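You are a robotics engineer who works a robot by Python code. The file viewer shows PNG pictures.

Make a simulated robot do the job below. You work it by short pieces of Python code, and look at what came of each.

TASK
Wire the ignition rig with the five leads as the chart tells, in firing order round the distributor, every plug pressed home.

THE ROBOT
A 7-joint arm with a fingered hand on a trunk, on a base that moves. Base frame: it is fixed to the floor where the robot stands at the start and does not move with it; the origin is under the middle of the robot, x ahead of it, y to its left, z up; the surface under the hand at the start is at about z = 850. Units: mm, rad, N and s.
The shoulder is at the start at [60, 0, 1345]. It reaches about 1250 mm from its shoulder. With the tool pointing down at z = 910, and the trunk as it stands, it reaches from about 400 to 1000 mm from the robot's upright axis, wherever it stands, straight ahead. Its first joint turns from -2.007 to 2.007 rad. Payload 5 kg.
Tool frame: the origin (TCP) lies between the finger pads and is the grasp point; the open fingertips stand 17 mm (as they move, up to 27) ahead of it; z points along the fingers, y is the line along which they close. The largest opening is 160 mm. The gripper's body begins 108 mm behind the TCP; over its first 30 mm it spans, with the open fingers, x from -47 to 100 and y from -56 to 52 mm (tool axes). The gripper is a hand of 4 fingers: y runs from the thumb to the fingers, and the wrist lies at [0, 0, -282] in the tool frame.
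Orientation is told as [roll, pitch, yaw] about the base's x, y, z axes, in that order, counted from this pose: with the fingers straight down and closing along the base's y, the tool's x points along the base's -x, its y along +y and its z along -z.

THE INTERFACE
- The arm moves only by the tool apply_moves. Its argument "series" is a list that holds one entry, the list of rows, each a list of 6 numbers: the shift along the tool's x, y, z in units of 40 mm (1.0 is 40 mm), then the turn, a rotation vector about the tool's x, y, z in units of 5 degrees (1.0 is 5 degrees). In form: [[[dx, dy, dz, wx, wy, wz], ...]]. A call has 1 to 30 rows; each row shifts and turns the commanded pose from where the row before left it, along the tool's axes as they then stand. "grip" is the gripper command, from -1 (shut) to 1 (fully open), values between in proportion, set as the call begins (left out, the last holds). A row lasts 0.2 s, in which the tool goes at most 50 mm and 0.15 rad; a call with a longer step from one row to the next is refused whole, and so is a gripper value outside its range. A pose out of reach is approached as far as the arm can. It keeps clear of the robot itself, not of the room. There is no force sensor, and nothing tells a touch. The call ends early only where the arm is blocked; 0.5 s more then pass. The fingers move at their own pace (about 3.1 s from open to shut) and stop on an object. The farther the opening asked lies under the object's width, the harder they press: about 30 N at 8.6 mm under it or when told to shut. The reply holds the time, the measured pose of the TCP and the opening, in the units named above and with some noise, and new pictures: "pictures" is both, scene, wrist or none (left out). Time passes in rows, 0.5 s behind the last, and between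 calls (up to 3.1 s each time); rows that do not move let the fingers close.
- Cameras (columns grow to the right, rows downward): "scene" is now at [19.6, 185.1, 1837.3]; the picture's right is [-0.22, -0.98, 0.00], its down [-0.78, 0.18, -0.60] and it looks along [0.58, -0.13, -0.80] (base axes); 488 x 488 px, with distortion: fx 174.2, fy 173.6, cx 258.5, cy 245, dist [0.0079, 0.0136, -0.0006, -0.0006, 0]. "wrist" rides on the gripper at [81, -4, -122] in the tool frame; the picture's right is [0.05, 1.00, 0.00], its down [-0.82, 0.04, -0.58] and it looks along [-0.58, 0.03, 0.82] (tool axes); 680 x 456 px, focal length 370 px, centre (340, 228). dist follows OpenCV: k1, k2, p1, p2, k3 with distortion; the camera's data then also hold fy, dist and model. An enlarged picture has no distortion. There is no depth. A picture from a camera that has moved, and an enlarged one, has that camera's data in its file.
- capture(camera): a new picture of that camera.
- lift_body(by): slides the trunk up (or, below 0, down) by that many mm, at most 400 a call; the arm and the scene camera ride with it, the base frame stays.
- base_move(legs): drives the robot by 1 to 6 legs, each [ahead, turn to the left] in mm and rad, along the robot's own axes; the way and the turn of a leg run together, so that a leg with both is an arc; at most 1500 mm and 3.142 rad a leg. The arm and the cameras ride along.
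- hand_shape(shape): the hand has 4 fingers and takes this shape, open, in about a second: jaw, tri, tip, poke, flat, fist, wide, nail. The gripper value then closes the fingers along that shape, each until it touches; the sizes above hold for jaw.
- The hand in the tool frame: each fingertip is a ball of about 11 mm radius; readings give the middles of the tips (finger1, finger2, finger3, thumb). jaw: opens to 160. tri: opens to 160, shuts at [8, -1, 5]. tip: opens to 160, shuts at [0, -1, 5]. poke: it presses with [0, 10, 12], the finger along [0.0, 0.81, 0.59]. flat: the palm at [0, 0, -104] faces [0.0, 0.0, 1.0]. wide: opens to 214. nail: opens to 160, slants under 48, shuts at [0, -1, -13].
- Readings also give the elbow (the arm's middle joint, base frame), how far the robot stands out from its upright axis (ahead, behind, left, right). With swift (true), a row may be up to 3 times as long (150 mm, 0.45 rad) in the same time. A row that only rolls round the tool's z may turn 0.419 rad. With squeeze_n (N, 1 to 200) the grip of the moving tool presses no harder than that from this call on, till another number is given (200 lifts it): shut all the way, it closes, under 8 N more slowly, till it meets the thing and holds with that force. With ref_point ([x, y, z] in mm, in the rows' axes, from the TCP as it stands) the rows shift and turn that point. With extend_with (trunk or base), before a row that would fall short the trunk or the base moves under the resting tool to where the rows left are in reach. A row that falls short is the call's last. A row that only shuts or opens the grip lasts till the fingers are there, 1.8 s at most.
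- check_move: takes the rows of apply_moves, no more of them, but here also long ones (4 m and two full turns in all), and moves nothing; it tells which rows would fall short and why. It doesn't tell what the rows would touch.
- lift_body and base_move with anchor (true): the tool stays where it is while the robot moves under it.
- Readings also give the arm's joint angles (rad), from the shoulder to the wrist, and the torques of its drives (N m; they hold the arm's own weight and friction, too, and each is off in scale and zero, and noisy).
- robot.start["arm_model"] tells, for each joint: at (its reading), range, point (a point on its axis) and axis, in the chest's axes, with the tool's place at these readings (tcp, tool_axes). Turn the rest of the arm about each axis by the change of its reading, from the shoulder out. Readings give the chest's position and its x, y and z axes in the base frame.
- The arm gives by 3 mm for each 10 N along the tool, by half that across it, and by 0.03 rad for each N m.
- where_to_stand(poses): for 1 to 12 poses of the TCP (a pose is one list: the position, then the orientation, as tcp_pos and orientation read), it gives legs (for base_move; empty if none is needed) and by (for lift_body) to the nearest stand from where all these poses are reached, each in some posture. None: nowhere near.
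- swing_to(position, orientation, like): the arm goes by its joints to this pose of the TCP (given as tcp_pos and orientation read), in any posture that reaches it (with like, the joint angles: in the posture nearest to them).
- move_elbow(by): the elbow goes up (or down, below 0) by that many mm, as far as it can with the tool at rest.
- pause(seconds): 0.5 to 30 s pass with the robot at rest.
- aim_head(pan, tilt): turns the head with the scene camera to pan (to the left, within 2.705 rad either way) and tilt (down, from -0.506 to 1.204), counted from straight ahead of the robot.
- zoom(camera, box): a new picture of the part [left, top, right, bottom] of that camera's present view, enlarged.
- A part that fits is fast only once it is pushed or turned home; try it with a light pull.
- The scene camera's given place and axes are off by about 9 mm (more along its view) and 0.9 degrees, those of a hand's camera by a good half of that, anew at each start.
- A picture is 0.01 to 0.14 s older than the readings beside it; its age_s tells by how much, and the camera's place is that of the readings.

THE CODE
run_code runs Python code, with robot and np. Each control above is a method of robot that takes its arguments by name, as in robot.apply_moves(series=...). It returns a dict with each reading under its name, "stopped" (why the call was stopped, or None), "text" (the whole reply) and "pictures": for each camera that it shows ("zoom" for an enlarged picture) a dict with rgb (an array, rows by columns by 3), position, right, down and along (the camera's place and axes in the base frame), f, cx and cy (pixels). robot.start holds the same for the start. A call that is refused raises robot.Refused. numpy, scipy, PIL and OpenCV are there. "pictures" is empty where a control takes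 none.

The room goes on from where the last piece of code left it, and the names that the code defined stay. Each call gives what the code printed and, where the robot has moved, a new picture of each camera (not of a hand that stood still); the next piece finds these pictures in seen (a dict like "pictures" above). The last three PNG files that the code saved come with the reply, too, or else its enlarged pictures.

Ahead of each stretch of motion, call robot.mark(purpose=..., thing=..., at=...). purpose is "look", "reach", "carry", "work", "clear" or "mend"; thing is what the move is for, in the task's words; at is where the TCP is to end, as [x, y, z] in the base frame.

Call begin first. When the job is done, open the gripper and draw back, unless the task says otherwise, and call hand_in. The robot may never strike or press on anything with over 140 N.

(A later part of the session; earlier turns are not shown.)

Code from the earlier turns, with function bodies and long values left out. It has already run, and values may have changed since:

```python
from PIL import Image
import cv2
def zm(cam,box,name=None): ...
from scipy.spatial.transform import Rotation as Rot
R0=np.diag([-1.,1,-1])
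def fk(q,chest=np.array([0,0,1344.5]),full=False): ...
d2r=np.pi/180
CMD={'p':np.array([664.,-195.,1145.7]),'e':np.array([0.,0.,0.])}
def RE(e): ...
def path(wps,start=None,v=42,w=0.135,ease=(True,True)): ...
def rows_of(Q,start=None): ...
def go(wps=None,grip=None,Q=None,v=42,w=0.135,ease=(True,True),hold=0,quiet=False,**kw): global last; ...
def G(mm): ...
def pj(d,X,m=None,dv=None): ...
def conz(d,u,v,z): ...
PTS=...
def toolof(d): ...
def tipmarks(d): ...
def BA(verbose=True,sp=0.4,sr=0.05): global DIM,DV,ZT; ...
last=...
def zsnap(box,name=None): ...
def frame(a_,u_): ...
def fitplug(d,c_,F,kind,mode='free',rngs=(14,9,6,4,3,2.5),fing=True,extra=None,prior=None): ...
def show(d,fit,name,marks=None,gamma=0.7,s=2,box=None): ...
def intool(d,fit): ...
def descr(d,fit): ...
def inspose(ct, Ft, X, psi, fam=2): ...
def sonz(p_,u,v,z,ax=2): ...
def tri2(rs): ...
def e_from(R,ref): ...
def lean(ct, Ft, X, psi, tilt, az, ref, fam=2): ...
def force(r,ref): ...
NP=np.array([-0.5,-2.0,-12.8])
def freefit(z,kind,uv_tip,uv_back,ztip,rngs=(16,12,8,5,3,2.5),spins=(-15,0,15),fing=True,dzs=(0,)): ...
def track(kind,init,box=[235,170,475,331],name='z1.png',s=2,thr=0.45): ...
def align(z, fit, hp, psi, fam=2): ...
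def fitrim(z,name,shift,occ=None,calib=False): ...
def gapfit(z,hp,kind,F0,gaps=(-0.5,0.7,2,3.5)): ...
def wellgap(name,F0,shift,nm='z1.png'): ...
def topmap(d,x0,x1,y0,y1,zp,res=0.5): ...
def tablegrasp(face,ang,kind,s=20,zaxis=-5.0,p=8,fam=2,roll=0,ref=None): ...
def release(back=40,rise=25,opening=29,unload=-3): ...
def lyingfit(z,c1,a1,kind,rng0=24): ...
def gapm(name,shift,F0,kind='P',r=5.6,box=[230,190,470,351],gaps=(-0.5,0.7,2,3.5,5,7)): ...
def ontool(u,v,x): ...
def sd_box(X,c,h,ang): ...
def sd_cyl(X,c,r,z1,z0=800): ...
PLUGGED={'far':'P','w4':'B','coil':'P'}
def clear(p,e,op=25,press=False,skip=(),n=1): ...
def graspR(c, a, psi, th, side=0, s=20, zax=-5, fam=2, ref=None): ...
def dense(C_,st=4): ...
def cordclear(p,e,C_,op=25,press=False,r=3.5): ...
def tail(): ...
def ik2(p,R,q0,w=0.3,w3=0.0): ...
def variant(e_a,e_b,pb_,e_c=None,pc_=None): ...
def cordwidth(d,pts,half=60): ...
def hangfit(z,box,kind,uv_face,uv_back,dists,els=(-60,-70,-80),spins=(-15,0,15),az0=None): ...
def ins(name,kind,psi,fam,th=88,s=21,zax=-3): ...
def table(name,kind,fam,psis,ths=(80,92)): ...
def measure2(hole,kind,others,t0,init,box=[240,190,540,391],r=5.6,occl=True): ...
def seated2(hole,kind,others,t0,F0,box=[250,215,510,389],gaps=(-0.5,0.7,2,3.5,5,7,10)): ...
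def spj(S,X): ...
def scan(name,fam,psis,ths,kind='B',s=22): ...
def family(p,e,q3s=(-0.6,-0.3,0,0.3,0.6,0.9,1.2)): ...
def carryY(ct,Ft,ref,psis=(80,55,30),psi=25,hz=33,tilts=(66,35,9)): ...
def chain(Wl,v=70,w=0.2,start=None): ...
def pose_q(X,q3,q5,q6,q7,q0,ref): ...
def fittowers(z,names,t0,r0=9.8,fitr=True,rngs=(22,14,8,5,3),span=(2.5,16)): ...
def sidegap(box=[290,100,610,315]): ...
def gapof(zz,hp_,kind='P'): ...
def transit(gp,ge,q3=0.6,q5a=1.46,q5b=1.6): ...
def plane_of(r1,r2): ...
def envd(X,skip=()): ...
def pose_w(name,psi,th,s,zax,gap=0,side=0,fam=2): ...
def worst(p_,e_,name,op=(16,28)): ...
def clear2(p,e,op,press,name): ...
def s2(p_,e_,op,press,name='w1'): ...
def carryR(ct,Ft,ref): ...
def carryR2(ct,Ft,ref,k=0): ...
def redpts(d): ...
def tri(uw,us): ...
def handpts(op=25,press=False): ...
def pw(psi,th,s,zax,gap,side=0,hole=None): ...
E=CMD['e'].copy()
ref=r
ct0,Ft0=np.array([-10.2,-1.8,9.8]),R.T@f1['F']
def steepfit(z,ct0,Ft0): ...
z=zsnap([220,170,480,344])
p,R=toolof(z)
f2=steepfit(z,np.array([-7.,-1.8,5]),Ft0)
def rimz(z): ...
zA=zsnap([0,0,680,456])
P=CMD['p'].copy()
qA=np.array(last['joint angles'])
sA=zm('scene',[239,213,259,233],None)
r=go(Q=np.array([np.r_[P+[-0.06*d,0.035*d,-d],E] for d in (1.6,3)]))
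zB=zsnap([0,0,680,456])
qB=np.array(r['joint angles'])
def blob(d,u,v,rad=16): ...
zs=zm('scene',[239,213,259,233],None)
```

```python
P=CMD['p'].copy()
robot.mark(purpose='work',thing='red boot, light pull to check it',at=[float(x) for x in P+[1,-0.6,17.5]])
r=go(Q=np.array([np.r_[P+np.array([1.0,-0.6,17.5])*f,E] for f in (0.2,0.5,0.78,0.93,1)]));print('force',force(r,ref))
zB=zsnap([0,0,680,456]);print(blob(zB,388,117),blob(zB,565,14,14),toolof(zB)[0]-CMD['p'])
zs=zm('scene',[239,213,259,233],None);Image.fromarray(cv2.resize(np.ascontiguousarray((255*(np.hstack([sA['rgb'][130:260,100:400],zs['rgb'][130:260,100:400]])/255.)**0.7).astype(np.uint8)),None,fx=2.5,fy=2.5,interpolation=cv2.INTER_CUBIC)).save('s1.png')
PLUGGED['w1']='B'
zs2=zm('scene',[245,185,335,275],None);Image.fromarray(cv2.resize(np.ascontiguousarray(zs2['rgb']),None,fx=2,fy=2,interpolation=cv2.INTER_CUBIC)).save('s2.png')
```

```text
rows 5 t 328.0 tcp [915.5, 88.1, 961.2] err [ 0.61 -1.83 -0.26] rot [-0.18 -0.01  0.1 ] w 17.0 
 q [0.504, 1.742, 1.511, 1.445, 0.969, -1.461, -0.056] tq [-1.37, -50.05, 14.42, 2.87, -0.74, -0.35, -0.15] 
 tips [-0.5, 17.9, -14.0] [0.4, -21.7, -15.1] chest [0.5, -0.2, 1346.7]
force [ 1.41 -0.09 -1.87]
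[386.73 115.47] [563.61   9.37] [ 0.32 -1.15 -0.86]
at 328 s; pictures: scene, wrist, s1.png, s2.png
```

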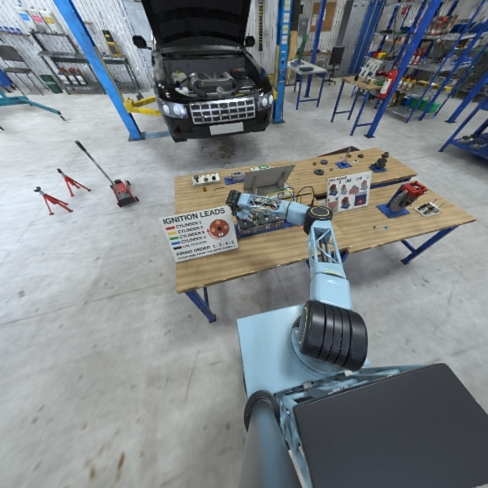

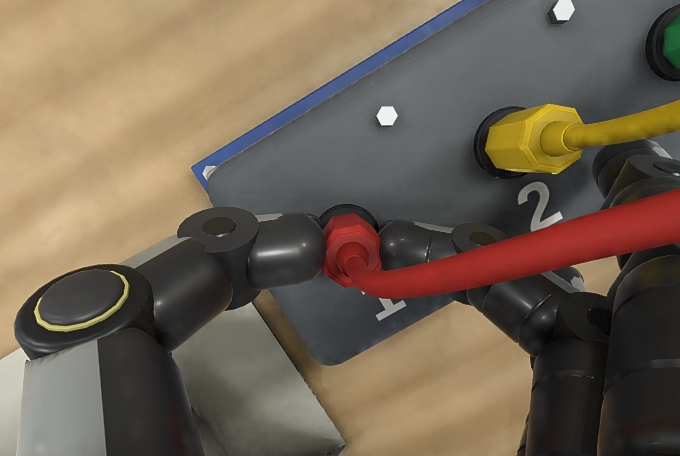

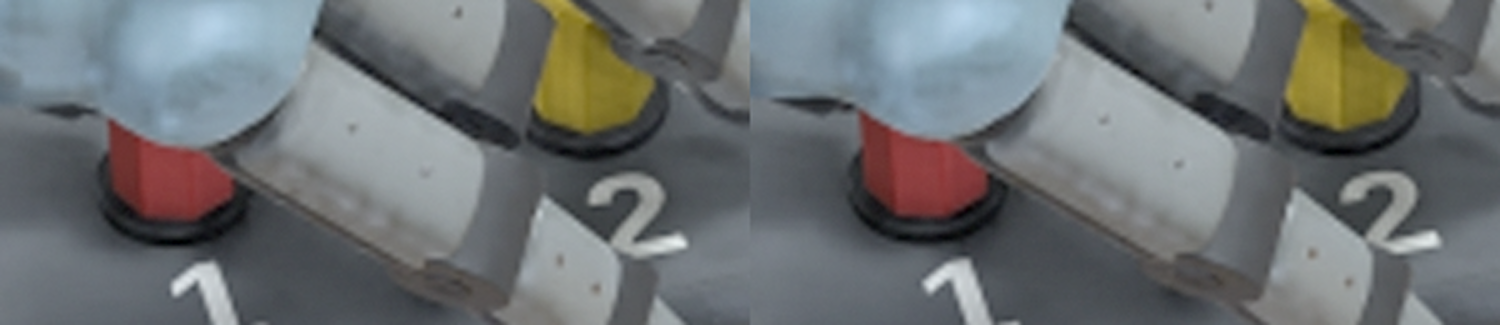

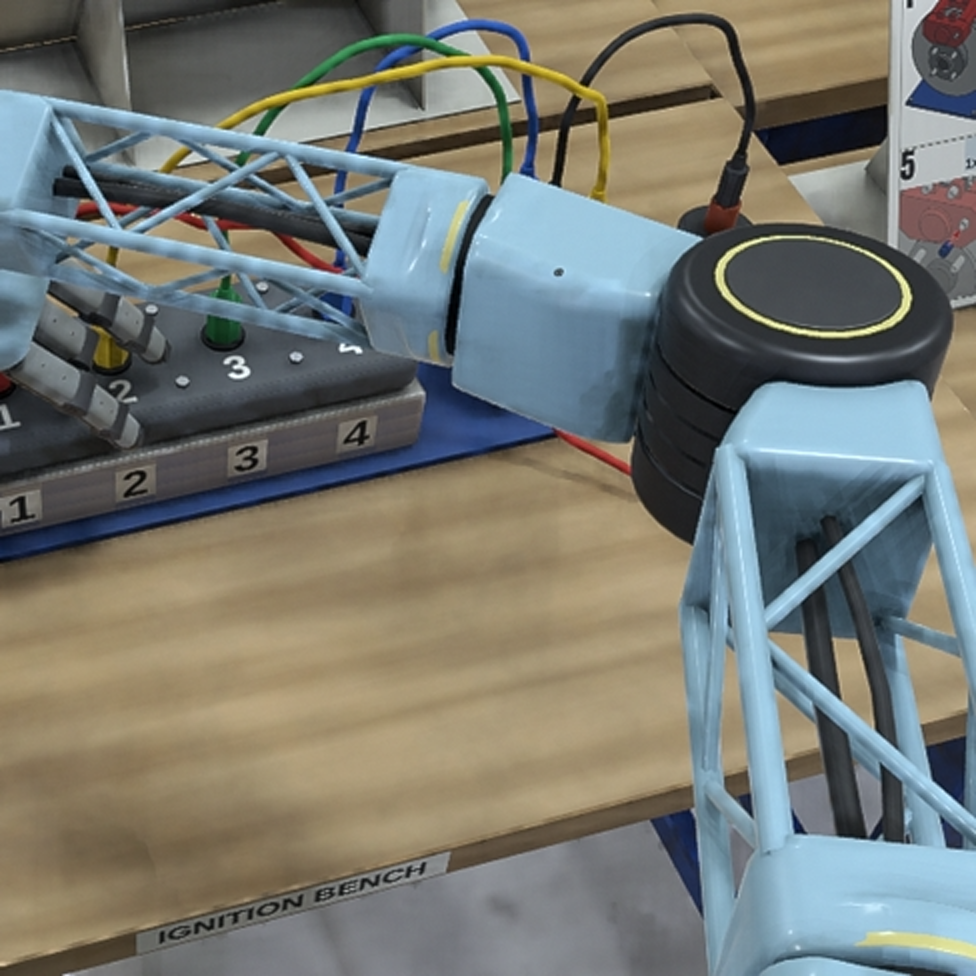

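```python
p,R=toolof(zB);off=p-CMD['p'];P=CMD['p'].copy();E=CMD['e'].copy();print(P,E)
for uv in [(560,432),(630,470)]:
    print([np.round(sonz(zs2,uv[0]/2,uv[1]/2,zz)) for zz in (860,880,900,920)])
print('shadow',[np.round(sonz(zs2,u/2,v/2,ZT)) for u,v in [(520,460),(630,505)]])
CR=np.array([[910,94,990],[910,92,1020],[908,70,1055],[903,20,1068],[893,-40,1045],[870,-120,985],[835,-210,920],[805,-270,880],[785,-310,860]],float)
zw=zsnap([0,0,680,456]);print(np.round(pj(zw,CR[:4])),np.round(spj(zs2,CR)*2))
W=[(P+[-7,3,20],E+[2,0,0]),(P+[-35,-2,48],E+[9,1,0]),(np.array([810,30,1040.]),np.array([-193,22,0.])),(np.array([755,-140,1040.]),np.array([-188,12,2.]))]
Qr=np.vstack([np.r_[P+[0,0,-1],E],np.r_[P+[0,0,-1],E],path(W,v=36,w=0.12)])
for q in Qr: print(np.round(q),clear2(q[:3]+off,q[3:],27,False,'w1'),cordclear(q[:3]+off,q[3:],CR,27,False))
print(robot.check_move(series=[rows_of(Qr)])['text'])
```

```text
[914.89  89.93 961.46] [-210.   25.    0.]
[array([ 854., -302.,  860.]), array([ 837., -292.,  880.]), array([ 820., -282.,  900.]), array([ 803., -272.,  920.])]
[array([ 808., -337.,  860.]), array([ 792., -326.,  880.]), array([ 776., -316.,  900.]), array([ 760., -305.,  920.])]
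shadow [array([ 843., -270.,  850.]), array([ 785., -330.,  850.])]
[[ 351.  267.]
 [ 366.  298.]
 [ 528.  329.]
 [1031.  219.]] [[-12. 336.]
 [-12. 302.]
 [ 19. 256.]
 [ 98. 233.]
 [195. 256.]
 [321. 330.]
 [457. 414.]
 [546. 471.]
 [606. 501.]]
[ 915.   90.  960. -210.   25.    0.] ((8.0, 'chart', 'palm0'), (25, 'w2')) (10.7, 'sp302')
[ 915.   90.  960. -210.   25.    0.] ((8.0, 'chart', 'palm0'), (25, 'w2')) (10.7, 'sp302')
[ 912.   92.  973. -209.   25.    0.] ((9.5, 'chart', 'palm0'), (27, 'w2')) (9.6, 'th0')
[ 900.   92.  993. -206.   25.    0.] ((13.7, 'chart', 'th2'), (34, 'w2')) (8.6, 'th0')
[ 874.   86. 1013. -200.   26.    0.] ((4.2, 'chart', 'th2'), (55, 'w2')) (22.1, 'th0')
[ 848.   70. 1027. -197.   25.    0.] ((29.7, 'chart', 'th2'), (70, 'w2')) (44.2, 'th0')
[ 824.   48. 1037. -194.   23.    0.] ((63.1, 'chart', 'th2'), (86, 'w2')) (62.4, 'th1')
[ 805.   21. 1040. -192.   21.    0.] ((96.4, 'chart', 'th2'), (97, 'w2')) (77.9, 'th1')
[ 789.   -9. 1040. -191.   20.    0.] ((119.0, 'engine', 'th0'), (104, 'w2')) (91.4, 'th1')
[ 775.  -39. 1040. -190.   18.    1.] ((128.5, 'engine', 'th0'), (115, 'w2')) (100.3, 'th1')
[ 765.  -72. 1040. -189.   16.    1.] ((136.6, 'engine', 'th0'), (130, 'w2')) (106.2, 'th1')
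[ 758. -105. 1040. -188.   14.    1.] ((142.5, 'engine', 'th0'), (136, 'w3')) (108.7, 'th1')
[ 756. -128. 1040. -188.   13.    2.] ((145.1, 'engine', 'th0'), (138, 'w3')) (110.0, 'th1')
[ 755. -140. 1040. -188.   12.    2.] ((145.9, 'engine', 'th0'), (140, 'w3')) (110.4, 'th1')
every row is in reach
fingertips at the last pose, as now bent (base frame): [[772.0, -243.0, 1046.0], [751.0, -159.0, 1053.0], [714.0, -233.0, 1033.0], [756.0, -119.0, 1054.0]]
at 328 s; pictures: scene, wrist, 908_zoom.png
```

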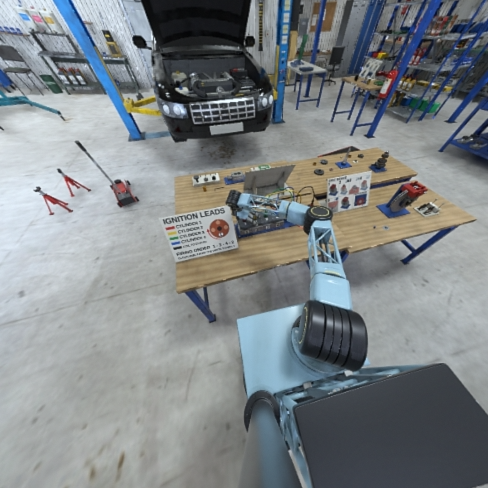

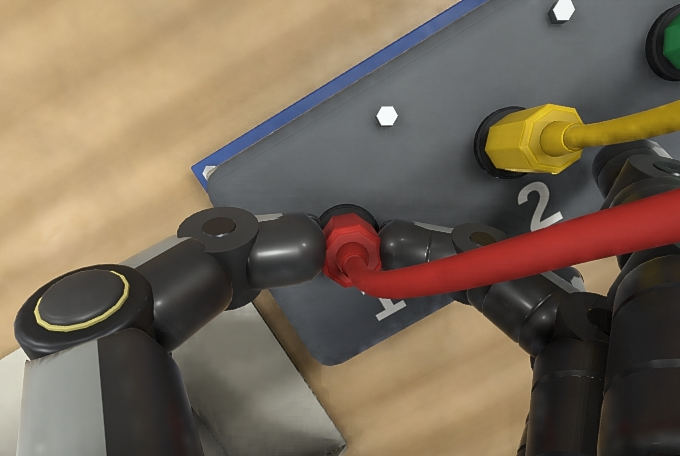

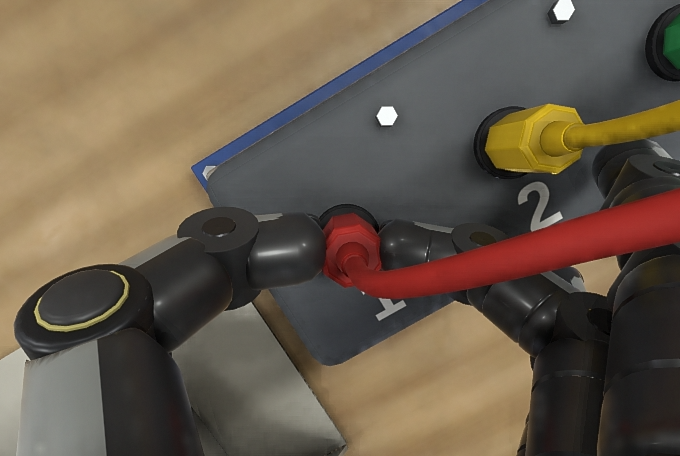

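```python
CR=np.array([[910,94,990],[910,92,1020],[908,70,1050],[903,20,1060],[897,-40,1045],[885,-120,1000],[855,-210,945],[820,-282,900],[785,-325,878],[760,-355,860]],float)
W=[(P+[-6,2,19],E+[2,0,0]),(P+[-29,-11,43],E+[9,1,0]),(np.array([825,25,1035.]),np.array([-193,22,0.])),(np.array([760,-120,1030.]),np.array([-178,12,2.])),(np.array([735,-275,985.]),np.array([-150,-4,5.]))]
Qr=np.vstack([np.r_[P+[0,0,-1],E],np.r_[P+[0,0,-1],E],path(W,v=36,w=0.12)])
Qd=path(W,v=8,w=0.03,ease=(False,False))
print('min',min(clear2(q[:3]+off,q[3:],28,False,'w1')[0] for q in Qd),min(cordclear(q[:3]+off,q[3:],CR,28,False) for q in Qd))
print(robot.check_move(series=[rows_of(Qr)])['text'],len(Qr))
```

```text
min (8.9, 'chart', 'palm0') (4.7, 'th0')
every row is in reach
fingertips at the last pose, as now bent (base frame): [[810.0, -346.0, 988.0], [745.0, -290.0, 999.0], [757.0, -374.0, 991.0], [725.0, -256.0, 998.0]] 18
at 328 s; pictures: scene, wrist
```

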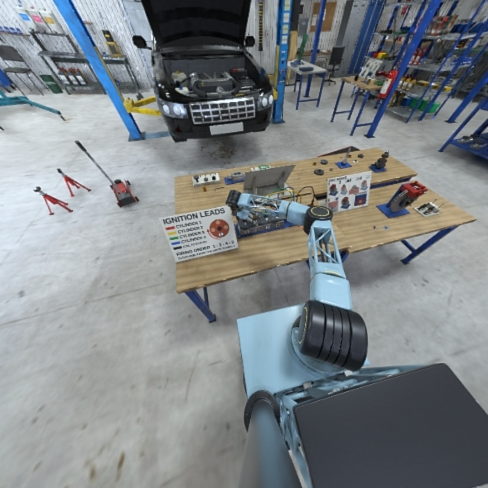

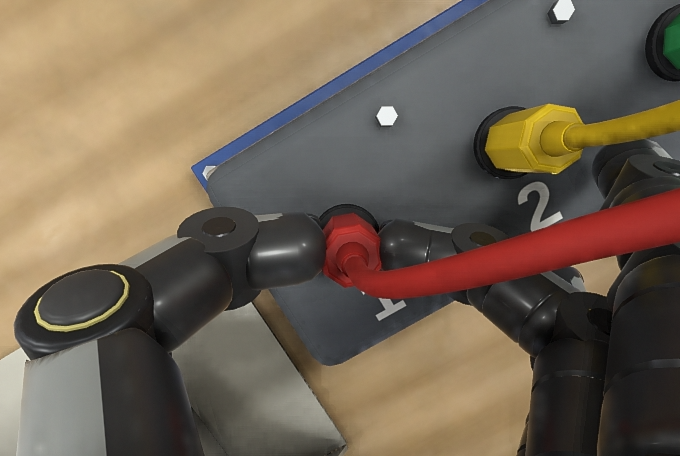

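```python
robot.mark(purpose='reach',thing='red lead, pin end',at=[750.,-360.,860.])
r=go(Q=Qr,grip=G(28))
zs=zm('scene',[220,170,340,290],'s1.png');zw=zsnap([0,0,680,456])
```

```text
rows 18 t 332.9 tcp [736.5, -277.1, 985.7] err [ 1.5 -2.1  0.7] rot [0.24 0.1  0.04] w 28.1 
 q [1.11, 1.613, 1.447, 1.606, 1.438, -1.517, -1.585] tq [-0.76, -47.0, 14.45, -0.17, -0.34, -0.17, -0.1] 
 tips [0.3, 25.5, -11.8] [0.2, -26.2, -14.2] chest [-0.8, 0.1, 1351.3]
at 333 s; pictures: scene, wrist, s1.png
```

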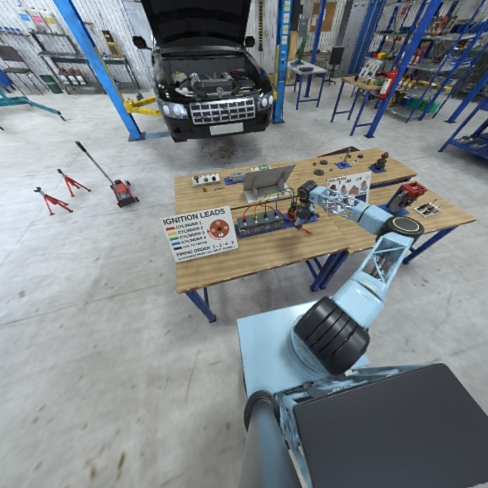

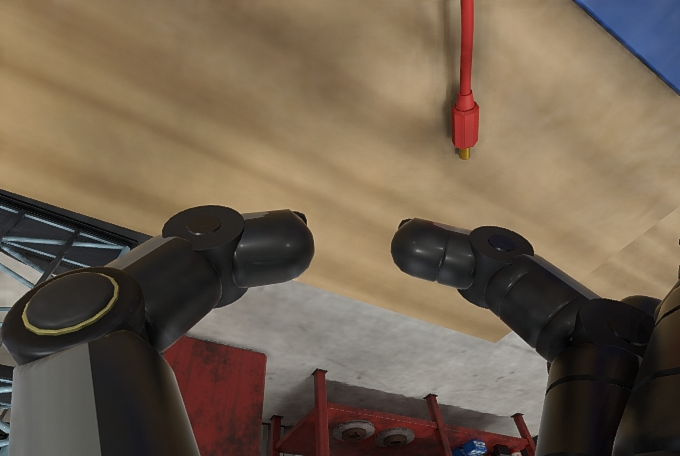

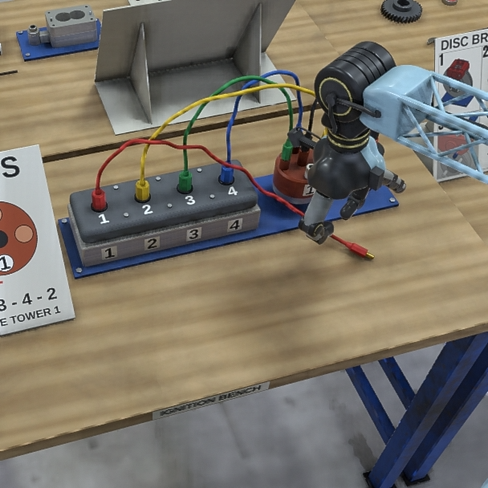

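```python
print('scene tip',sonz(zs,373,257,ZT+4))
z=zsnap([400,70,540,170]);Image.fromarray(z['rgb']).save('z2.png')
print('wrist tip',conz(zw,464,157,ZT+4),'back',conz(zw,466,106,ZT+12))
```

```text
scene tip [ 754.02 -387.42  854.12]
wrist tip [ 754.16 -386.03  854.12] back [ 784.47 -353.22  862.12]
at 333 s; pictures: z2.png
```

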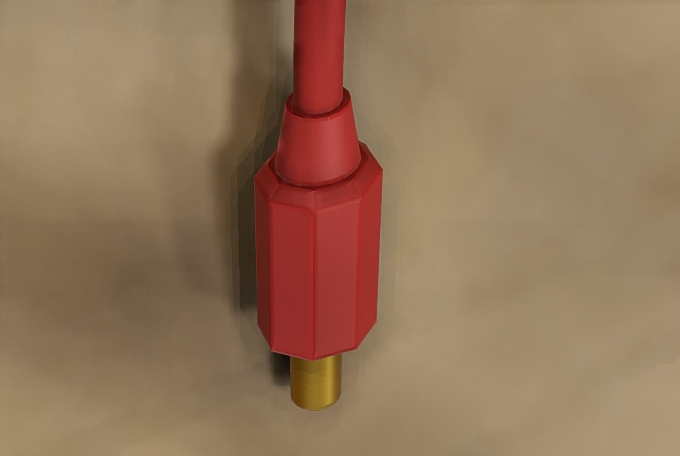

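```python
f1=freefit(z,'P',(316,395),(318,172),ZT+7,dzs=(0,-2,2));show(z,f1,'z1.png',s=1.5);RP=f1
print(f1['F'])
```

```text
face [ 764.98 -373.32  859.23] tip [ 754.51 -385.14  856.64] az -131.5 el -9.3 spin 0.3 rms 0.35 sd [0.08 0.25 0.36 0.29 0.33 0.11]
[[-0.11 -0.75 -0.65]
 [-0.12  0.66 -0.74]
 [ 0.99 -0.01 -0.16]]
at 333 s; pictures: z1.png
```

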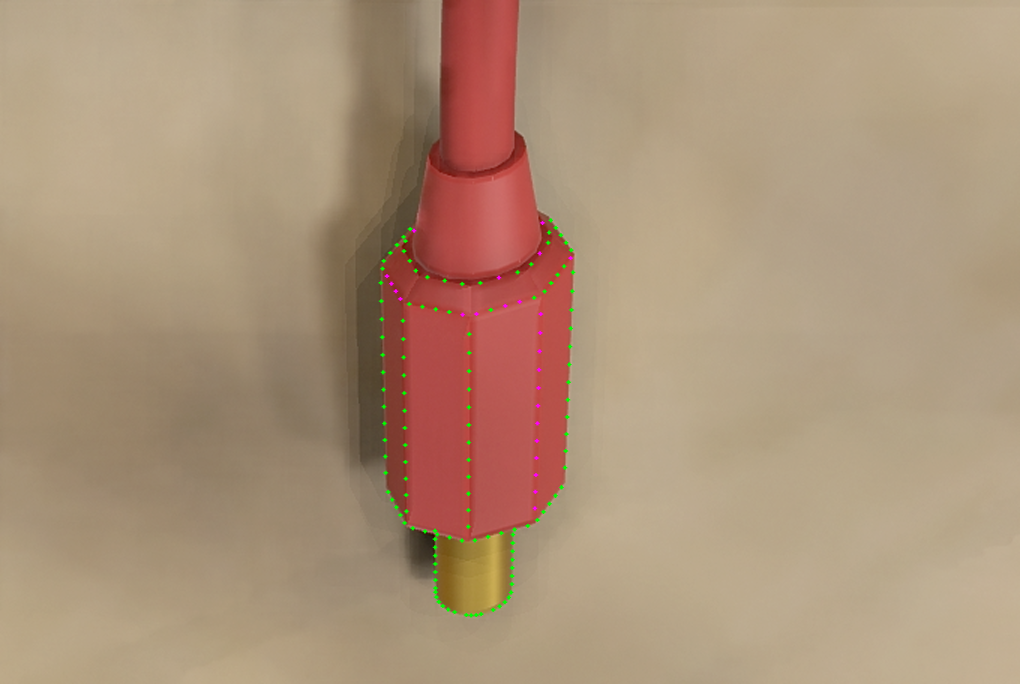

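```python
print(NP,PTS['coil'],PTS['centre'],PTS['near'])
def pingrasp(fit,th=76,s=20,roll=15,zaxis=-5.0):
    a_=fit['F'][:,2];up=frame(a_,np.array([0,0,1.]));best=None
    for sg in (1,-1):
        sp=sg*roll*d2r;u_=np.cos(sp)*up[:,0]+np.sin(sp)*up[:,1]
        zt=np.cos(th*d2r)*a_-np.sin(th*d2r)*u_;xt=-(np.sin(th*d2r)*a_+np.cos(th*d2r)*u_);R=np.c_[xt,np.cross(zt,xt),zt]
        if R[2,1]>=0: best=R
    X=fit['c']-a_*s
    return X-best@np.array([0,-2.3,zaxis]),e_from(best,CMD['e'])
T=np.array([[30,125,-15],[0,22.3,-11.7],[-30,125,-15],[0,-23.7,-13.8]])
for roll in (10,15,20):
  for zax in (-4,-5.5):
    gp,ge=pingrasp(RP,76,20,roll,zax);X=gp+T@RE(ge).T
    print(roll,zax,np.round(gp,1),np.round(ge,1),'tips over bench',np.round(X[:,2]-ZT-[11,11,11,13],1),clear(gp,ge,23,False,(),3),clear(gp,ge,12,True,(),3))
```

```text
[ -0.5  -2.  -12.8] [ 940.43 -437.68  974.5 ] [ 932.22 -297.26  980.7 ] [ 896.25 -299.38  968.61]
10 -4 [ 780.  -360.8  858.9] [-133.2   -4.5    9.9] tips over bench [31.6 13.1 36.3  5.3] [(5.3, 'bench', 'th0'), (10.6, 'coilb', 'sp300'), (23.0, 'near', 'cam0')] [(0.3, 'plate', 'sp300'), (6.2, 'bench', 'th0'), (23.0, 'near', 'cam0')]
10 -5.5 [ 780.1 -361.1  857.5] [-133.2   -4.5    9.9] tips over bench [30.1 11.7 34.8  3.8] [(3.8, 'bench', 'th0'), (10.4, 'coilb', 'sp300'), (22.3, 'plate', 'sp300')] [(-1.2, 'plate', 'sp300'), (4.7, 'bench', 'th0'), (22.6, 'near', 'cam0')]
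15 -4 [ 780.2 -361.   859.2] [-134.    -4.4   14.8] tips over bench [42.3 15.1 46.7  3.3] [(3.2, 'bench', 'th0'), (13.8, 'coilb', 'sp300'), (30.1, 'near', 'cam0')] [(3.4, 'bench', 'th0'), (8.9, 'plate', 'sp300'), (30.1, 'near', 'cam0')]
15 -5.5 [ 780.4 -361.4  857.8] [-134.    -4.4   14.8] tips over bench [40.8 13.6 45.2  1.9] [(1.7, 'bench', 'th0'), (13.5, 'coilb', 'sp300'), (29.6, 'near', 'cam0')] [(1.9, 'bench', 'th0'), (7.5, 'plate', 'sp300'), (29.6, 'near', 'cam0')]
20 -4 [ 780.4 -361.2  859.5] [-134.9   -4.1   19.7] tips over bench [52.6 16.9 56.7  1.3] [(-0.5, 'bench', 'th0'), (17.8, 'coilb', 'sp300'), (37.4, 'near', 'cam0')] [(-0.4, 'bench', 'th0'), (17.5, 'plate', 'sp300'), (36.5, 'coilb', 'sp300')]
20 -5.5 [ 780.6 -361.7  858.1] [-134.9   -4.1   19.7] tips over bench [51.2 15.5 55.3 -0.1] [(-1.9, 'bench', 'th0'), (17.4, 'coilb', 'sp300'), (36.9, 'near', 'cam0')] [(-1.8, 'bench', 'th0'), (16.0, 'plate', 'sp300'), (36.1, 'coilb', 'sp300')]
at 333 s; pictures: none, as the robot has not moved
```

```python
gp,ge=pingrasp(RP,76,20,15,-5.3);R_=RE(ge);ctP,FtP=R_.T@(RP['c']-gp),R_.T@RP['F']
near=np.array(PTS['near'])+[1,1.5,0]
def carryP(ct,Ft,ref,psi=-3):
    W=[]
    for X,ps,tilt,az in [((775,-362,960),35,66,48),((815,-335,1025),14,32,40),(near+[-10,-3,42],psi+2,3,30),(near+[0,0,33],psi,0,30)]:
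        p_,e_=lean(ct,Ft,np.array(X,float),ps,tilt,az,ref);ref=e_;W.append((p_,e_))
    return W
Wp=carryP(ctP,FtP,ge)
for p_,e_ in Wp: print(np.round(p_),np.round(e_,1))
st=CMD;print(chain([(gp+[0,0,40],ge),(gp,ge),(gp+[0,0,50],ge)]+Wp+[inspose(ctP,FtP,near+[0,0,-8],-3,2)],v=45,w=0.14))
for psi in (10,5,0,-5,-10,-15): print(psi,[clear2(*inspose(ctP,FtP,near+[0,0,g],psi,2),12,True,'near') for g in (33,0)])
off=toolof(zw)[0]-CMD['p'];Wh=[(gp+[-12,14,75]-off,ge+[-3,0,-2]),(gp+[0,0,38]-off,ge)]
Qh=path(Wh,v=30,w=0.1)
for q in Qh: print(np.round(q),clear(q[:3]+off,q[3:],24,False,(),1))
```

```text
[ 790. -350.  964.] [-137.4   10.6   11.9]
[ 828. -330. 1039.] [-162.5   46.7   13.4]
[ 893. -303. 1029.] [-181.    73.4    1.5]
[ 902. -300. 1020.] [-183.   76.    0.]
(18, 'every row is in reach')
10 [((25.9, 'plug_centre', 'f20'), (26, 'right')), ((6.9, 'coilb', 'sp-300'), (26, 'right'))]
5 [((27.0, 'plug_centre', 'f20'), (29, 'right')), ((10.4, 'coilb', 'sp-300'), (29, 'right'))]
0 [((27.4, 'plug_centre', 'th0'), (28, 'left')), ((10.9, 'near', 'th0'), (28, 'left'))]
-5 [((26.3, 'plug_centre', 'th0'), (25, 'left')), ((11.0, 'near', 'th0'), (25, 'left'))]
-10 [((23.8, 'plug_left', 'th0'), (22, 'left')), ((11.0, 'near', 'th0'), (22, 'left'))]
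-15 [((21.0, 'plug_left', 'th0'), (19, 'left')), ((11.1, 'near', 'th0'), (19, 'left'))]
[ 738. -283.  982. -149.   -4.    6.] (86.4, 'near', 'sp300')
[ 744. -299.  974. -146.   -4.    8.] (84.0, 'dist', 'sp300')
[ 753. -320.  960. -142.   -4.   10.] (66.1, 'coilb', 'sp300')
[ 762. -338.  942. -138.   -4.   12.] (45.4, 'coilb', 'sp300')
[ 771. -351.  921. -136.   -4.   14.] (25.6, 'coilb', 'sp300')
[ 777. -357.  904. -135.   -4.   14.] (16.5, 'coilb', 'sp300')
[ 779. -359.  895. -134.   -4.   15.] (13.5, 'coilb', 'sp300')
at 333 s; pictures: scene, wrist
```

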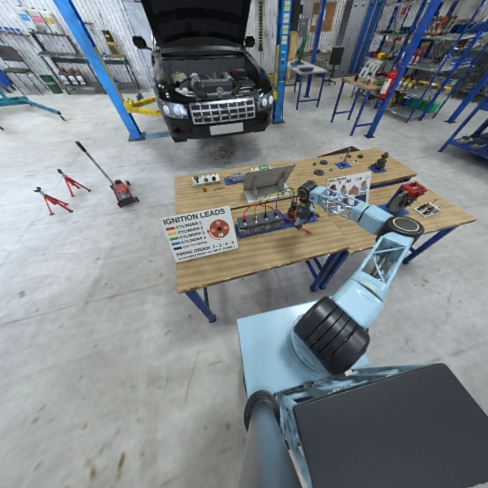

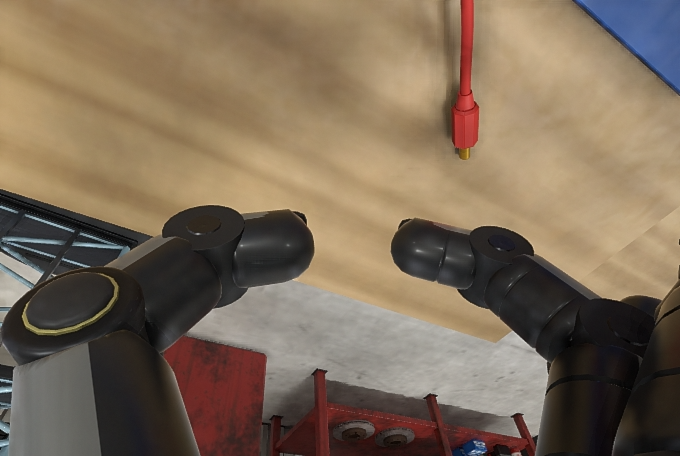

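```python
robot.mark(purpose='reach',thing='red lead, pin end',at=[float(x) for x in gp])
r=go(Q=Qh,grip=G(23.5))
z=zsnap([210,100,450,261]);p,R=toolof(z)
best=None
for dx in (0,-2,2):
  for dy in (0,-2,2):
    try: f_=fitplug(z,RP['c']+[dx,dy,0],RP['F'],'P',rngs=(14,9,6,4,3,2.5))
    except Exception: continue
    s_=float((f_['w']*(np.abs(f_['r'])<1.0)).sum())
    if best is None or s_>best[0]:best=(s_,f_)
f1=best[1];descr(z,f1);a_=f1['F'][:,2];print(f1['c'],np.degrees(np.arctan2(a_[1],a_[0])),np.degrees(np.arcsin(a_[2])),'tool-cmd',p-CMD['p']);show(z,f1,'z1.png',marks=tipmarks(z),s=1.5)
```

```text
rows 7 t 334.8 tcp [778.7, -360.2, 894.8] err [-0.4  -0.87 -0.11] rot [-0.09  0.09  0.21] w 23.1 
 q [1.115, 1.667, 1.318, 1.491, 1.213, -1.29, -1.895] tq [-0.28, -48.81, 13.76, 0.25, -0.54, 0.16, -0.11] 
 tips [0.3, 22.1, -12.3] [0.3, -24.2, -14.1] chest [0.0, -0.8, 1346.6]
in tool: face [-16.22 -11.31  35.26] tip [-31.7  -11.43  39.3 ] theta 75.4 side -0.4 rms 0.34 sd [0.11 0.21 0.26 0.32 0.4  0.13]
[ 764.37 -371.96  858.32] -131.57129156362163 -10.083364834592283 tool-cmd [-0.05 -0.63 -0.89]
at 335 s; pictures: scene, wrist, z1.png
```

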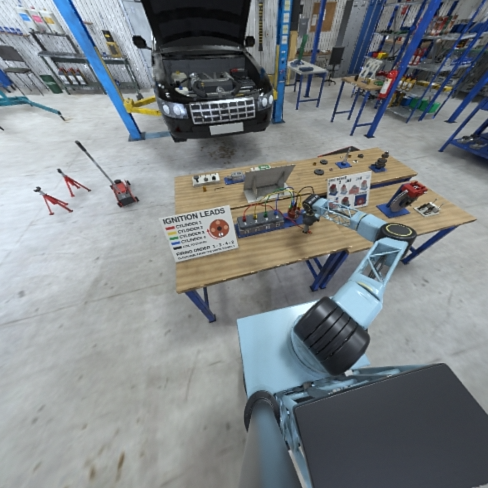

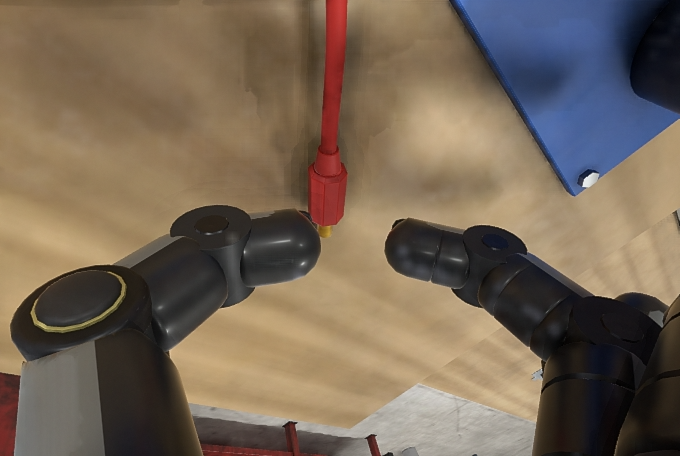

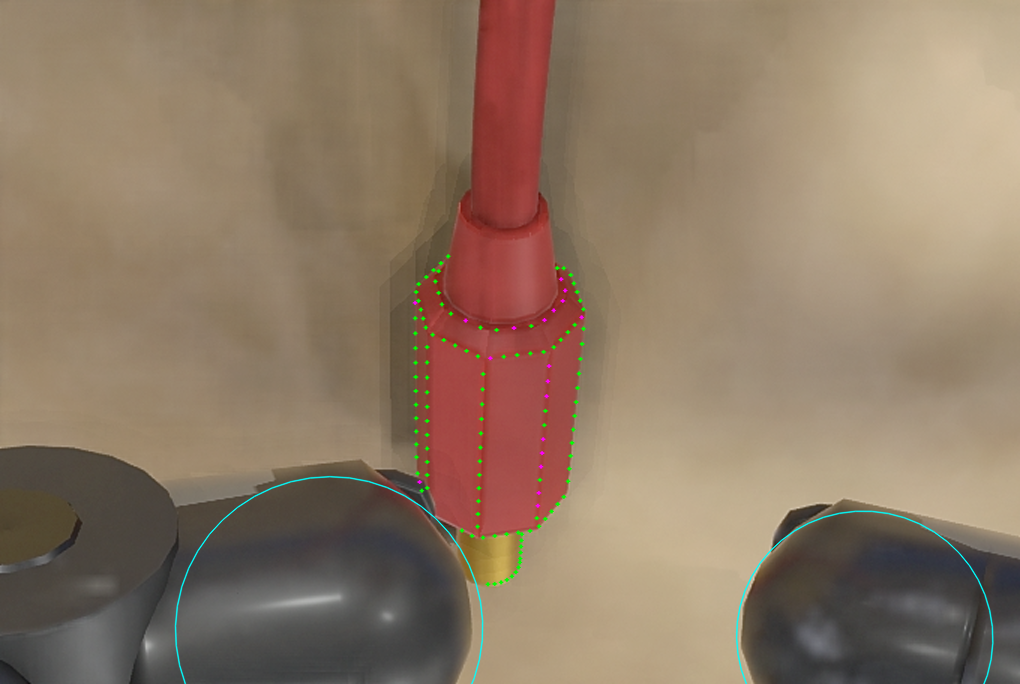

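```python
RP=f1;off=p-CMD['p'];gp,ge=pingrasp(RP,76,20,15,-5.2);print(gp,ge,np.round((gp+z['tips']@RE(ge).T)[:,2]-ZT-[11,11,11,13],1))
gc=gp-off
r=go([(gc+[0,0,22],ge),(gc,ge)],v=16)
z=zsnap([235,180,475,341]);p,R=toolof(z)
f1=fitplug(z,RP['c'],RP['F'],'P',rngs=(14,9,6,4,3,2.5));descr(z,f1);print(f1['c'],'tool-target',p-gp);show(z,f1,'z1.png',marks=tipmarks(z),s=1)
```

```text
[ 779.75 -359.93  857.39] [-134.26   -3.57   14.76] [41.2 13.8 42.5  1.7]
rows 5 t 336.0 tcp [781.1, -360.9, 857.8] err [ 1.3  -1.6  -0.48] rot [-0.27 -0.04  0.25] w 23.1 
 q [1.108, 1.717, 1.295, 1.454, 1.171, -1.246, -1.897] tq [0.47, -49.31, 14.01, 1.24, -0.5, 0.07, -0.1] 
 tips [0.3, 22.1, -12.3] [0.3, -24.2, -14.1] chest [0.7, 0.5, 1349.6]
in tool: face [-20.06  -3.78  -0.65] tip [-35.59  -3.83   3.18] theta 76.2 side -0.2 rms 0.24 sd [0.09 0.17 0.17 0.27 0.29 0.1 ]
[ 762.81 -372.37  859.23] tool-target [-0.06 -0.97  0.93]
at 336 s; pictures: scene, wrist, z1.png
```

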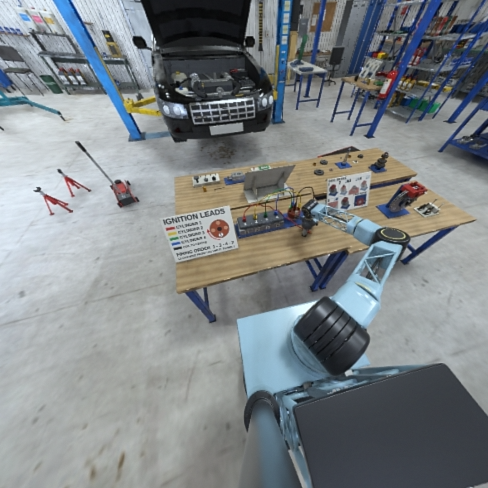

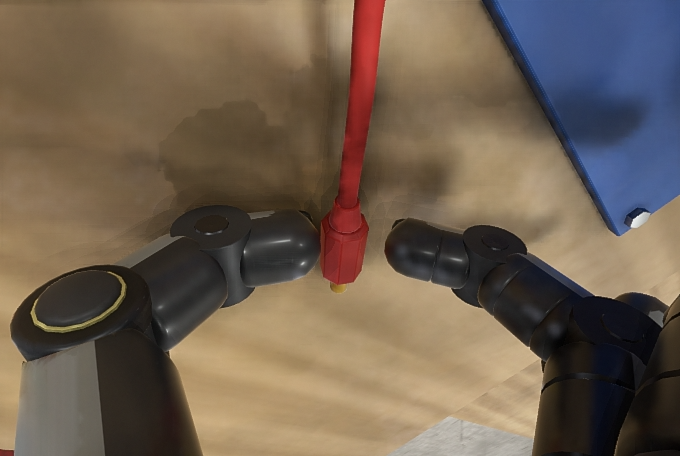

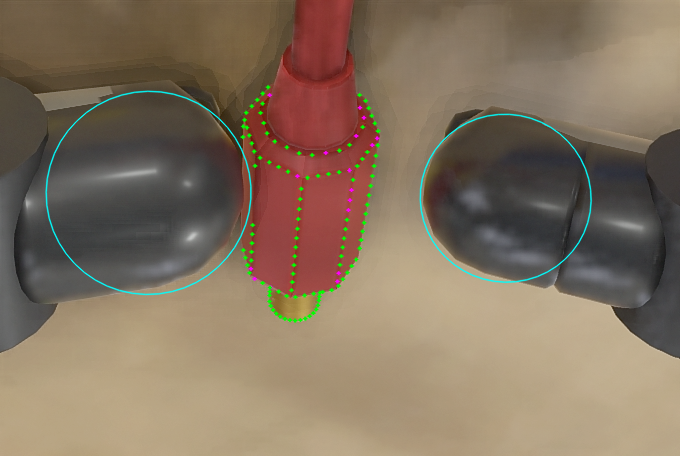

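```python
ct,Ft=intool(z,f1);ct[1]=-2.2;P=CMD['p'].copy();E=CMD['e'].copy()
robot.mark(purpose='carry',thing='red lead, pin to the white tower 1 of the distributor',at=[float(x) for x in Wp[-1][0]])
Qc=[np.r_[P,E]]*5+[np.r_[P+[0,0,h],E] for h in (5,14,27,41,50)]
r=go(Q=np.array(Qc),grip=-1,squeeze_n=8)
z,f1=track('P',(ct,Ft),box=[235,180,475,341],s=1);ct,Ft=intool(z,f1);print(Ft)
```

```text
rows 10 t 338.8 tcp [781.5, -360.1, 907.1] err [ 1.7  -0.8  -1.18] rot [-0.35 -0.12  0.31] w 9.6 
 q [1.122, 1.667, 1.333, 1.497, 1.213, -1.292, -1.897] tq [-0.77, -48.68, 13.87, 0.67, -0.53, -0.04, -0.11] 
 tips [0.2, 14.6, -11.2] [0.0, -17.5, -13.5] chest [-0.0, 0.6, 1352.1]
in tool: face [-22.59  -1.17  -1.72] tip [-38.31  -1.13   1.26] theta 79.3 side 0.1 rms 0.45 sd [0.15 0.3  0.27 0.39 0.41 0.14]
 pinch at s=23.0 axis z=-6.0 width 9.6
[[-0.17 -0.08 -0.98]
 [ 0.42 -0.91  0.  ]
 [-0.89 -0.41  0.19]]
at 339 s; pictures: scene, wrist, z1.png
```

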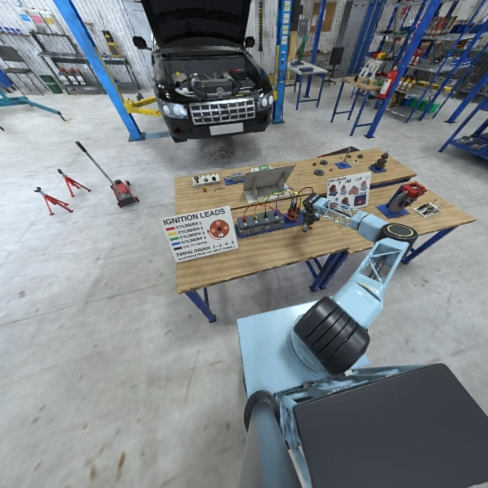

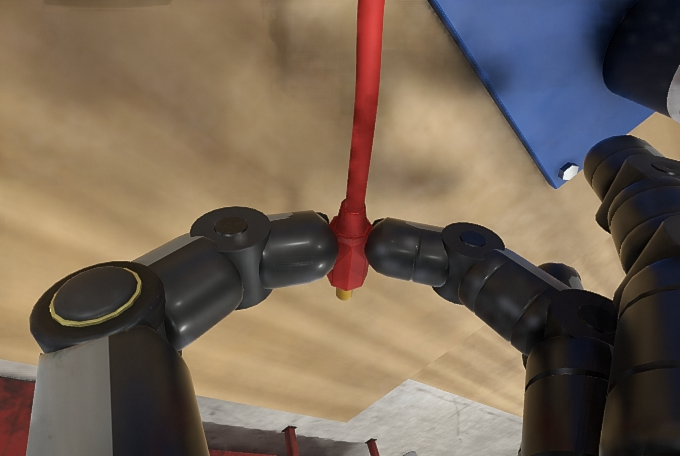

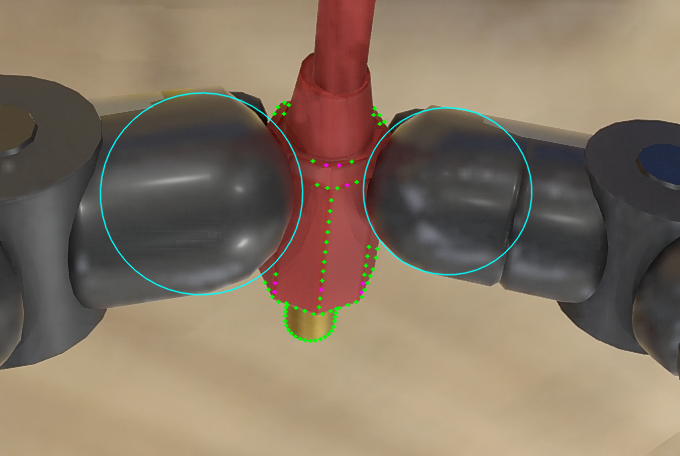

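```python
Wp=carryP(ct,Ft,CMD['e']);off=toolof(z)[0]-CMD['p'];Wp=[(p_-off,e_) for p_,e_ in Wp];st=CMD
Qp=path(Wp,v=30,w=0.12);n_,t_=chain(Wp,v=30,w=0.12);print(n_,t_)
cl=[clear2(q[:3]+off,q[3:],10,True,'near') for q in Qp];print(min(c[0] for c in cl),min(c[1] for c in cl))
if 'every row' in t_ and min(c[0][0] for c in cl)>10:
    r=go(Q=Qp,grip=-1,squeeze_n=18)
    z,f1=track('P',(ct,Ft),box=[235,180,475,341],s=1);ct,Ft=intool(z,f1);print(Ft)
    zs=zm('scene',[220,160,340,280],'s1.png')
```

```text
14 every row is in reach
(27.1, 'plug_centre', 'th0') (26, 'left')
STOPPED clock: 344.4
tcp_pos: [875.0, -309.1, 1037.7]
orientation: [0.26, 1.208, -2.823]
grip_width: 7.3
shape: nail
fingertips: [[30.0, 93.8, 4.6], [0.5, 14.2, -12.3], [-29.8, 94.0, 4.9], [0.5, -16.5, -13.4]]
joint angles: [1.408, 1.822, 1.368, 1.784, 0.276, -0.424, -0.572]
joint torques: [-1.05, -42.8, 16.14, 4.9, -0.65, 1.09, -0.28]
elbow: [181.4, -469.3, 1212.9]
joints allow a turn about the tool's z of: [0.349, -5.934]
trunk travel left (down, up): [-699.0, 291.0]
robot x, y, heading: [-1.0, 3.5, -0.002]
stands out: [912.0, 310.0, 350.0, 554.0]
chest position: [0.2, -1.1, 1344.1]
chest axes: [[1.0, -0.0001, 0.0], [0.0001, 1.0, 0.0003], [0.0, -0.0003, 1.0]]
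head pan, tilt: [-0.223, 0.93]
stopped in row 15: the arm was blocked (arm near the robot's body); the commanded pose is now the measured one
in tool: face [-22.73  -1.25  -3.81] tip [-38.67  -0.98  -2.51] theta 85.3 side 1.0 rms 0.51 sd [0.25 0.08 0.54 0.17 0.31 0.62]
 pinch at s=22.8 axis z=-5.7 width 7.3
[[-0.07 -0.05 -1.  ]
 [ 0.41 -0.91  0.02]
 [-0.91 -0.41  0.08]]
at 344 s; pictures: scene, wrist, z1.png, s1.png
```

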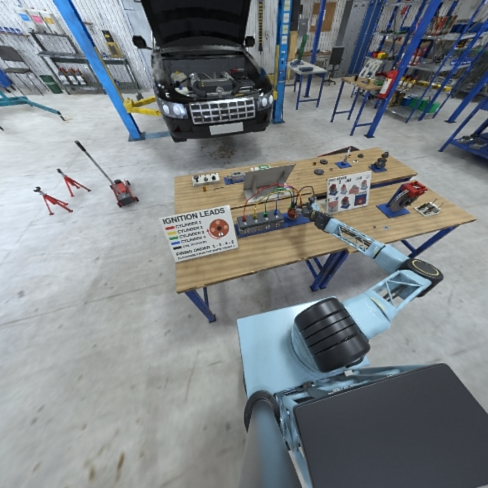

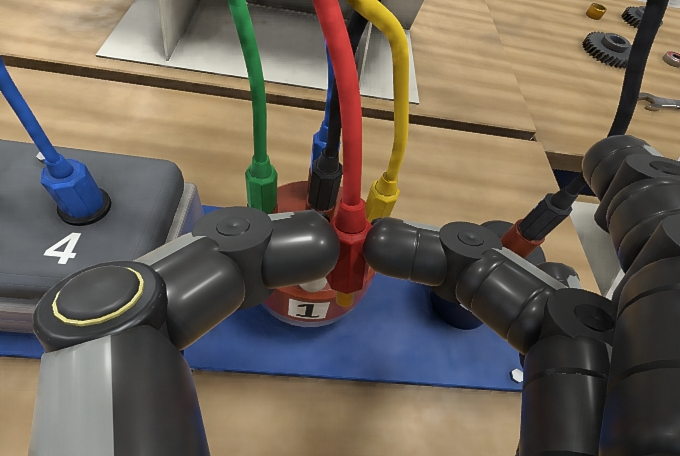

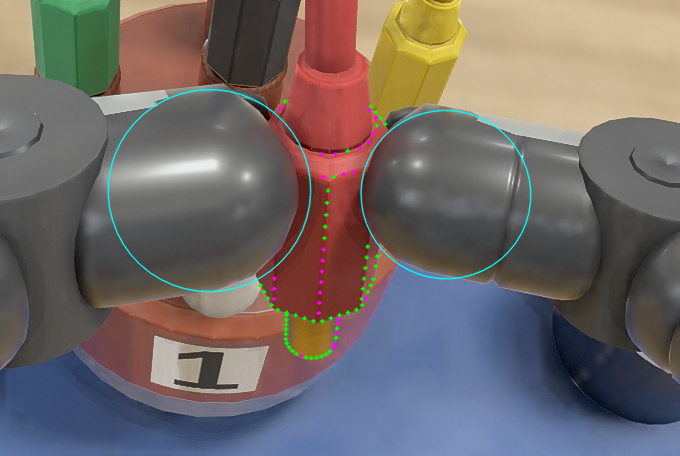

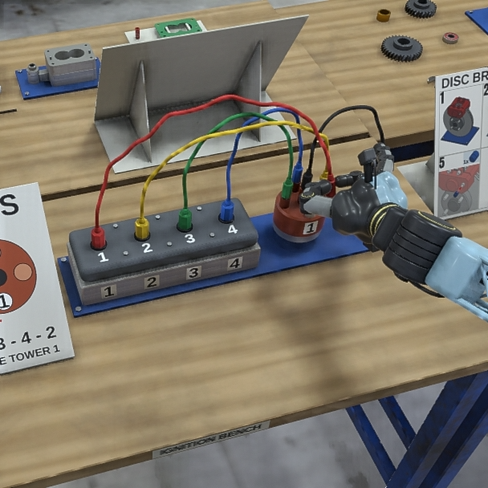

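```python
print(last['text'][-300:])
p,R=toolof(z);print(p,e_from(R,CMD['e']),CMD)
Rm=Rot.from_euler('xyz',last['orientation']).as_matrix()@R0;print(e_from(Rm,CMD['e']))
CMD['e']=e_from(Rm,CMD['e']);CMD['p']=0.5*(p+np.array(last['tcp_pos']));print(CMD)
Wn=[lean(ct,Ft,near+[0,0,33],-3,0,30,CMD['e']),lean(ct,Ft,near+[0,0,-9],-3,0,30,CMD['e'])]
print(Wn);Qn=path(Wn,v=15,w=0.06);print(robot.check_move(series=[rows_of(Qn)])['text'])
```

```text
02]
stands out: [912.0, 310.0, 350.0, 554.0]
chest position: [0.2, -1.1, 1344.1]
chest axes: [[1.0, -0.0001, 0.0], [0.0001, 1.0, 0.0003], [0.0, -0.0003, 1.0]]
head pan, tilt: [-0.223, 0.93]
stopped in row 15: the arm was blocked (arm near the robot's body); the commanded pose is now the measured one
[ 876.07 -308.6  1038.11] [-175.52   69.67    5.23] {'p': array([ 902.65, -299.43, 1024.64]), 'e': array([-183.  ,   79.27,   -0.15])}
[-175.71   69.85    5.23]
{'p': array([ 875.53, -308.85, 1037.9 ]), 'e': array([-175.71,   69.85,    5.23])}
[(array([ 902.81, -299.79, 1023.93]), array([-183.  ,   85.33,   -0.96])), (array([ 902.81, -299.79,  981.93]), array([-183.  ,   85.33,   -0.96]))]
every row is in reach
fingertips at the last pose, as now bent (base frame): [[906.0, -395.0, 1011.0], [891.0, -313.0, 984.0], [901.0, -394.0, 951.0], [890.0, -282.0, 984.0]]
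at 344 s; pictures: scene, wrist
```

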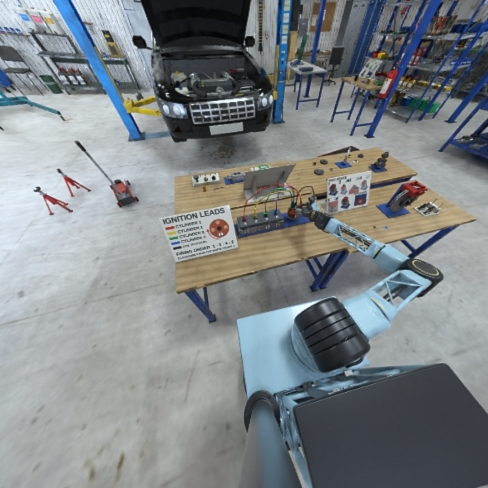

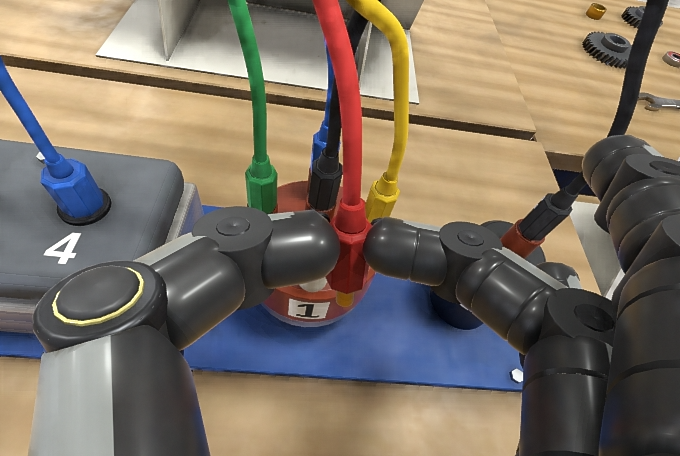

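```python
robot.mark(purpose='mend',thing='raise the elbow clear of the body, red pin held still',at=[float(x) for x in CMD['p']])
r=robot.move_elbow(by=180);last=r;print(r['text'])
z,f1=track('P',(ct,Ft),box=[235,180,475,341],s=1);p,R=toolof(z);print(p,e_from(R,CMD['e']),CMD)
```

```text
clock: 346.8
tcp_pos: [877.2, -309.1, 1037.9]
orientation: [0.263, 1.206, -2.819]
grip_width: 7.3
shape: nail
fingertips: [[30.0, 93.8, 4.6], [0.5, 14.2, -12.3], [-29.8, 94.0, 4.9], [0.5, -16.5, -13.4]]
joint angles: [1.246, 1.428, 0.993, 1.782, -0.403, -0.459, 0.539]
joint torques: [-1.66, -45.96, 13.13, -2.83, -0.57, -1.55, -0.34]
elbow: [252.9, -459.2, 1393.5]
trunk travel left (down, up): [-699.0, 291.0]
robot x, y, heading: [-0.9, 3.5, -0.002]
stands out: [913.0, 310.0, 350.0, 549.0]
chest position: [0.2, -2.0, 1344.7]
chest axes: [[1.0, -0.0001, 0.0], [0.0001, 1.0, 0.0003], [0.0, -0.0003, 1.0]]
head pan, tilt: [-0.223, 0.932]
in tool: face [-22.52  -1.28  -4.06] tip [-38.47  -0.97  -2.75] theta 85.3 side 1.1 rms 0.45 sd [0.27 0.09 0.58 0.17 0.28 0.65]
 pinch at s=22.6 axis z=-5.9 width 7.3
[ 876.43 -308.98 1038.86] [-175.49   69.69    5.35] {'p': array([ 875.53, -308.85, 1037.9 ]), 'e': array([-175.71,   69.85,    5.23])}
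at 347 s; pictures: scene, wrist, z1.png
```

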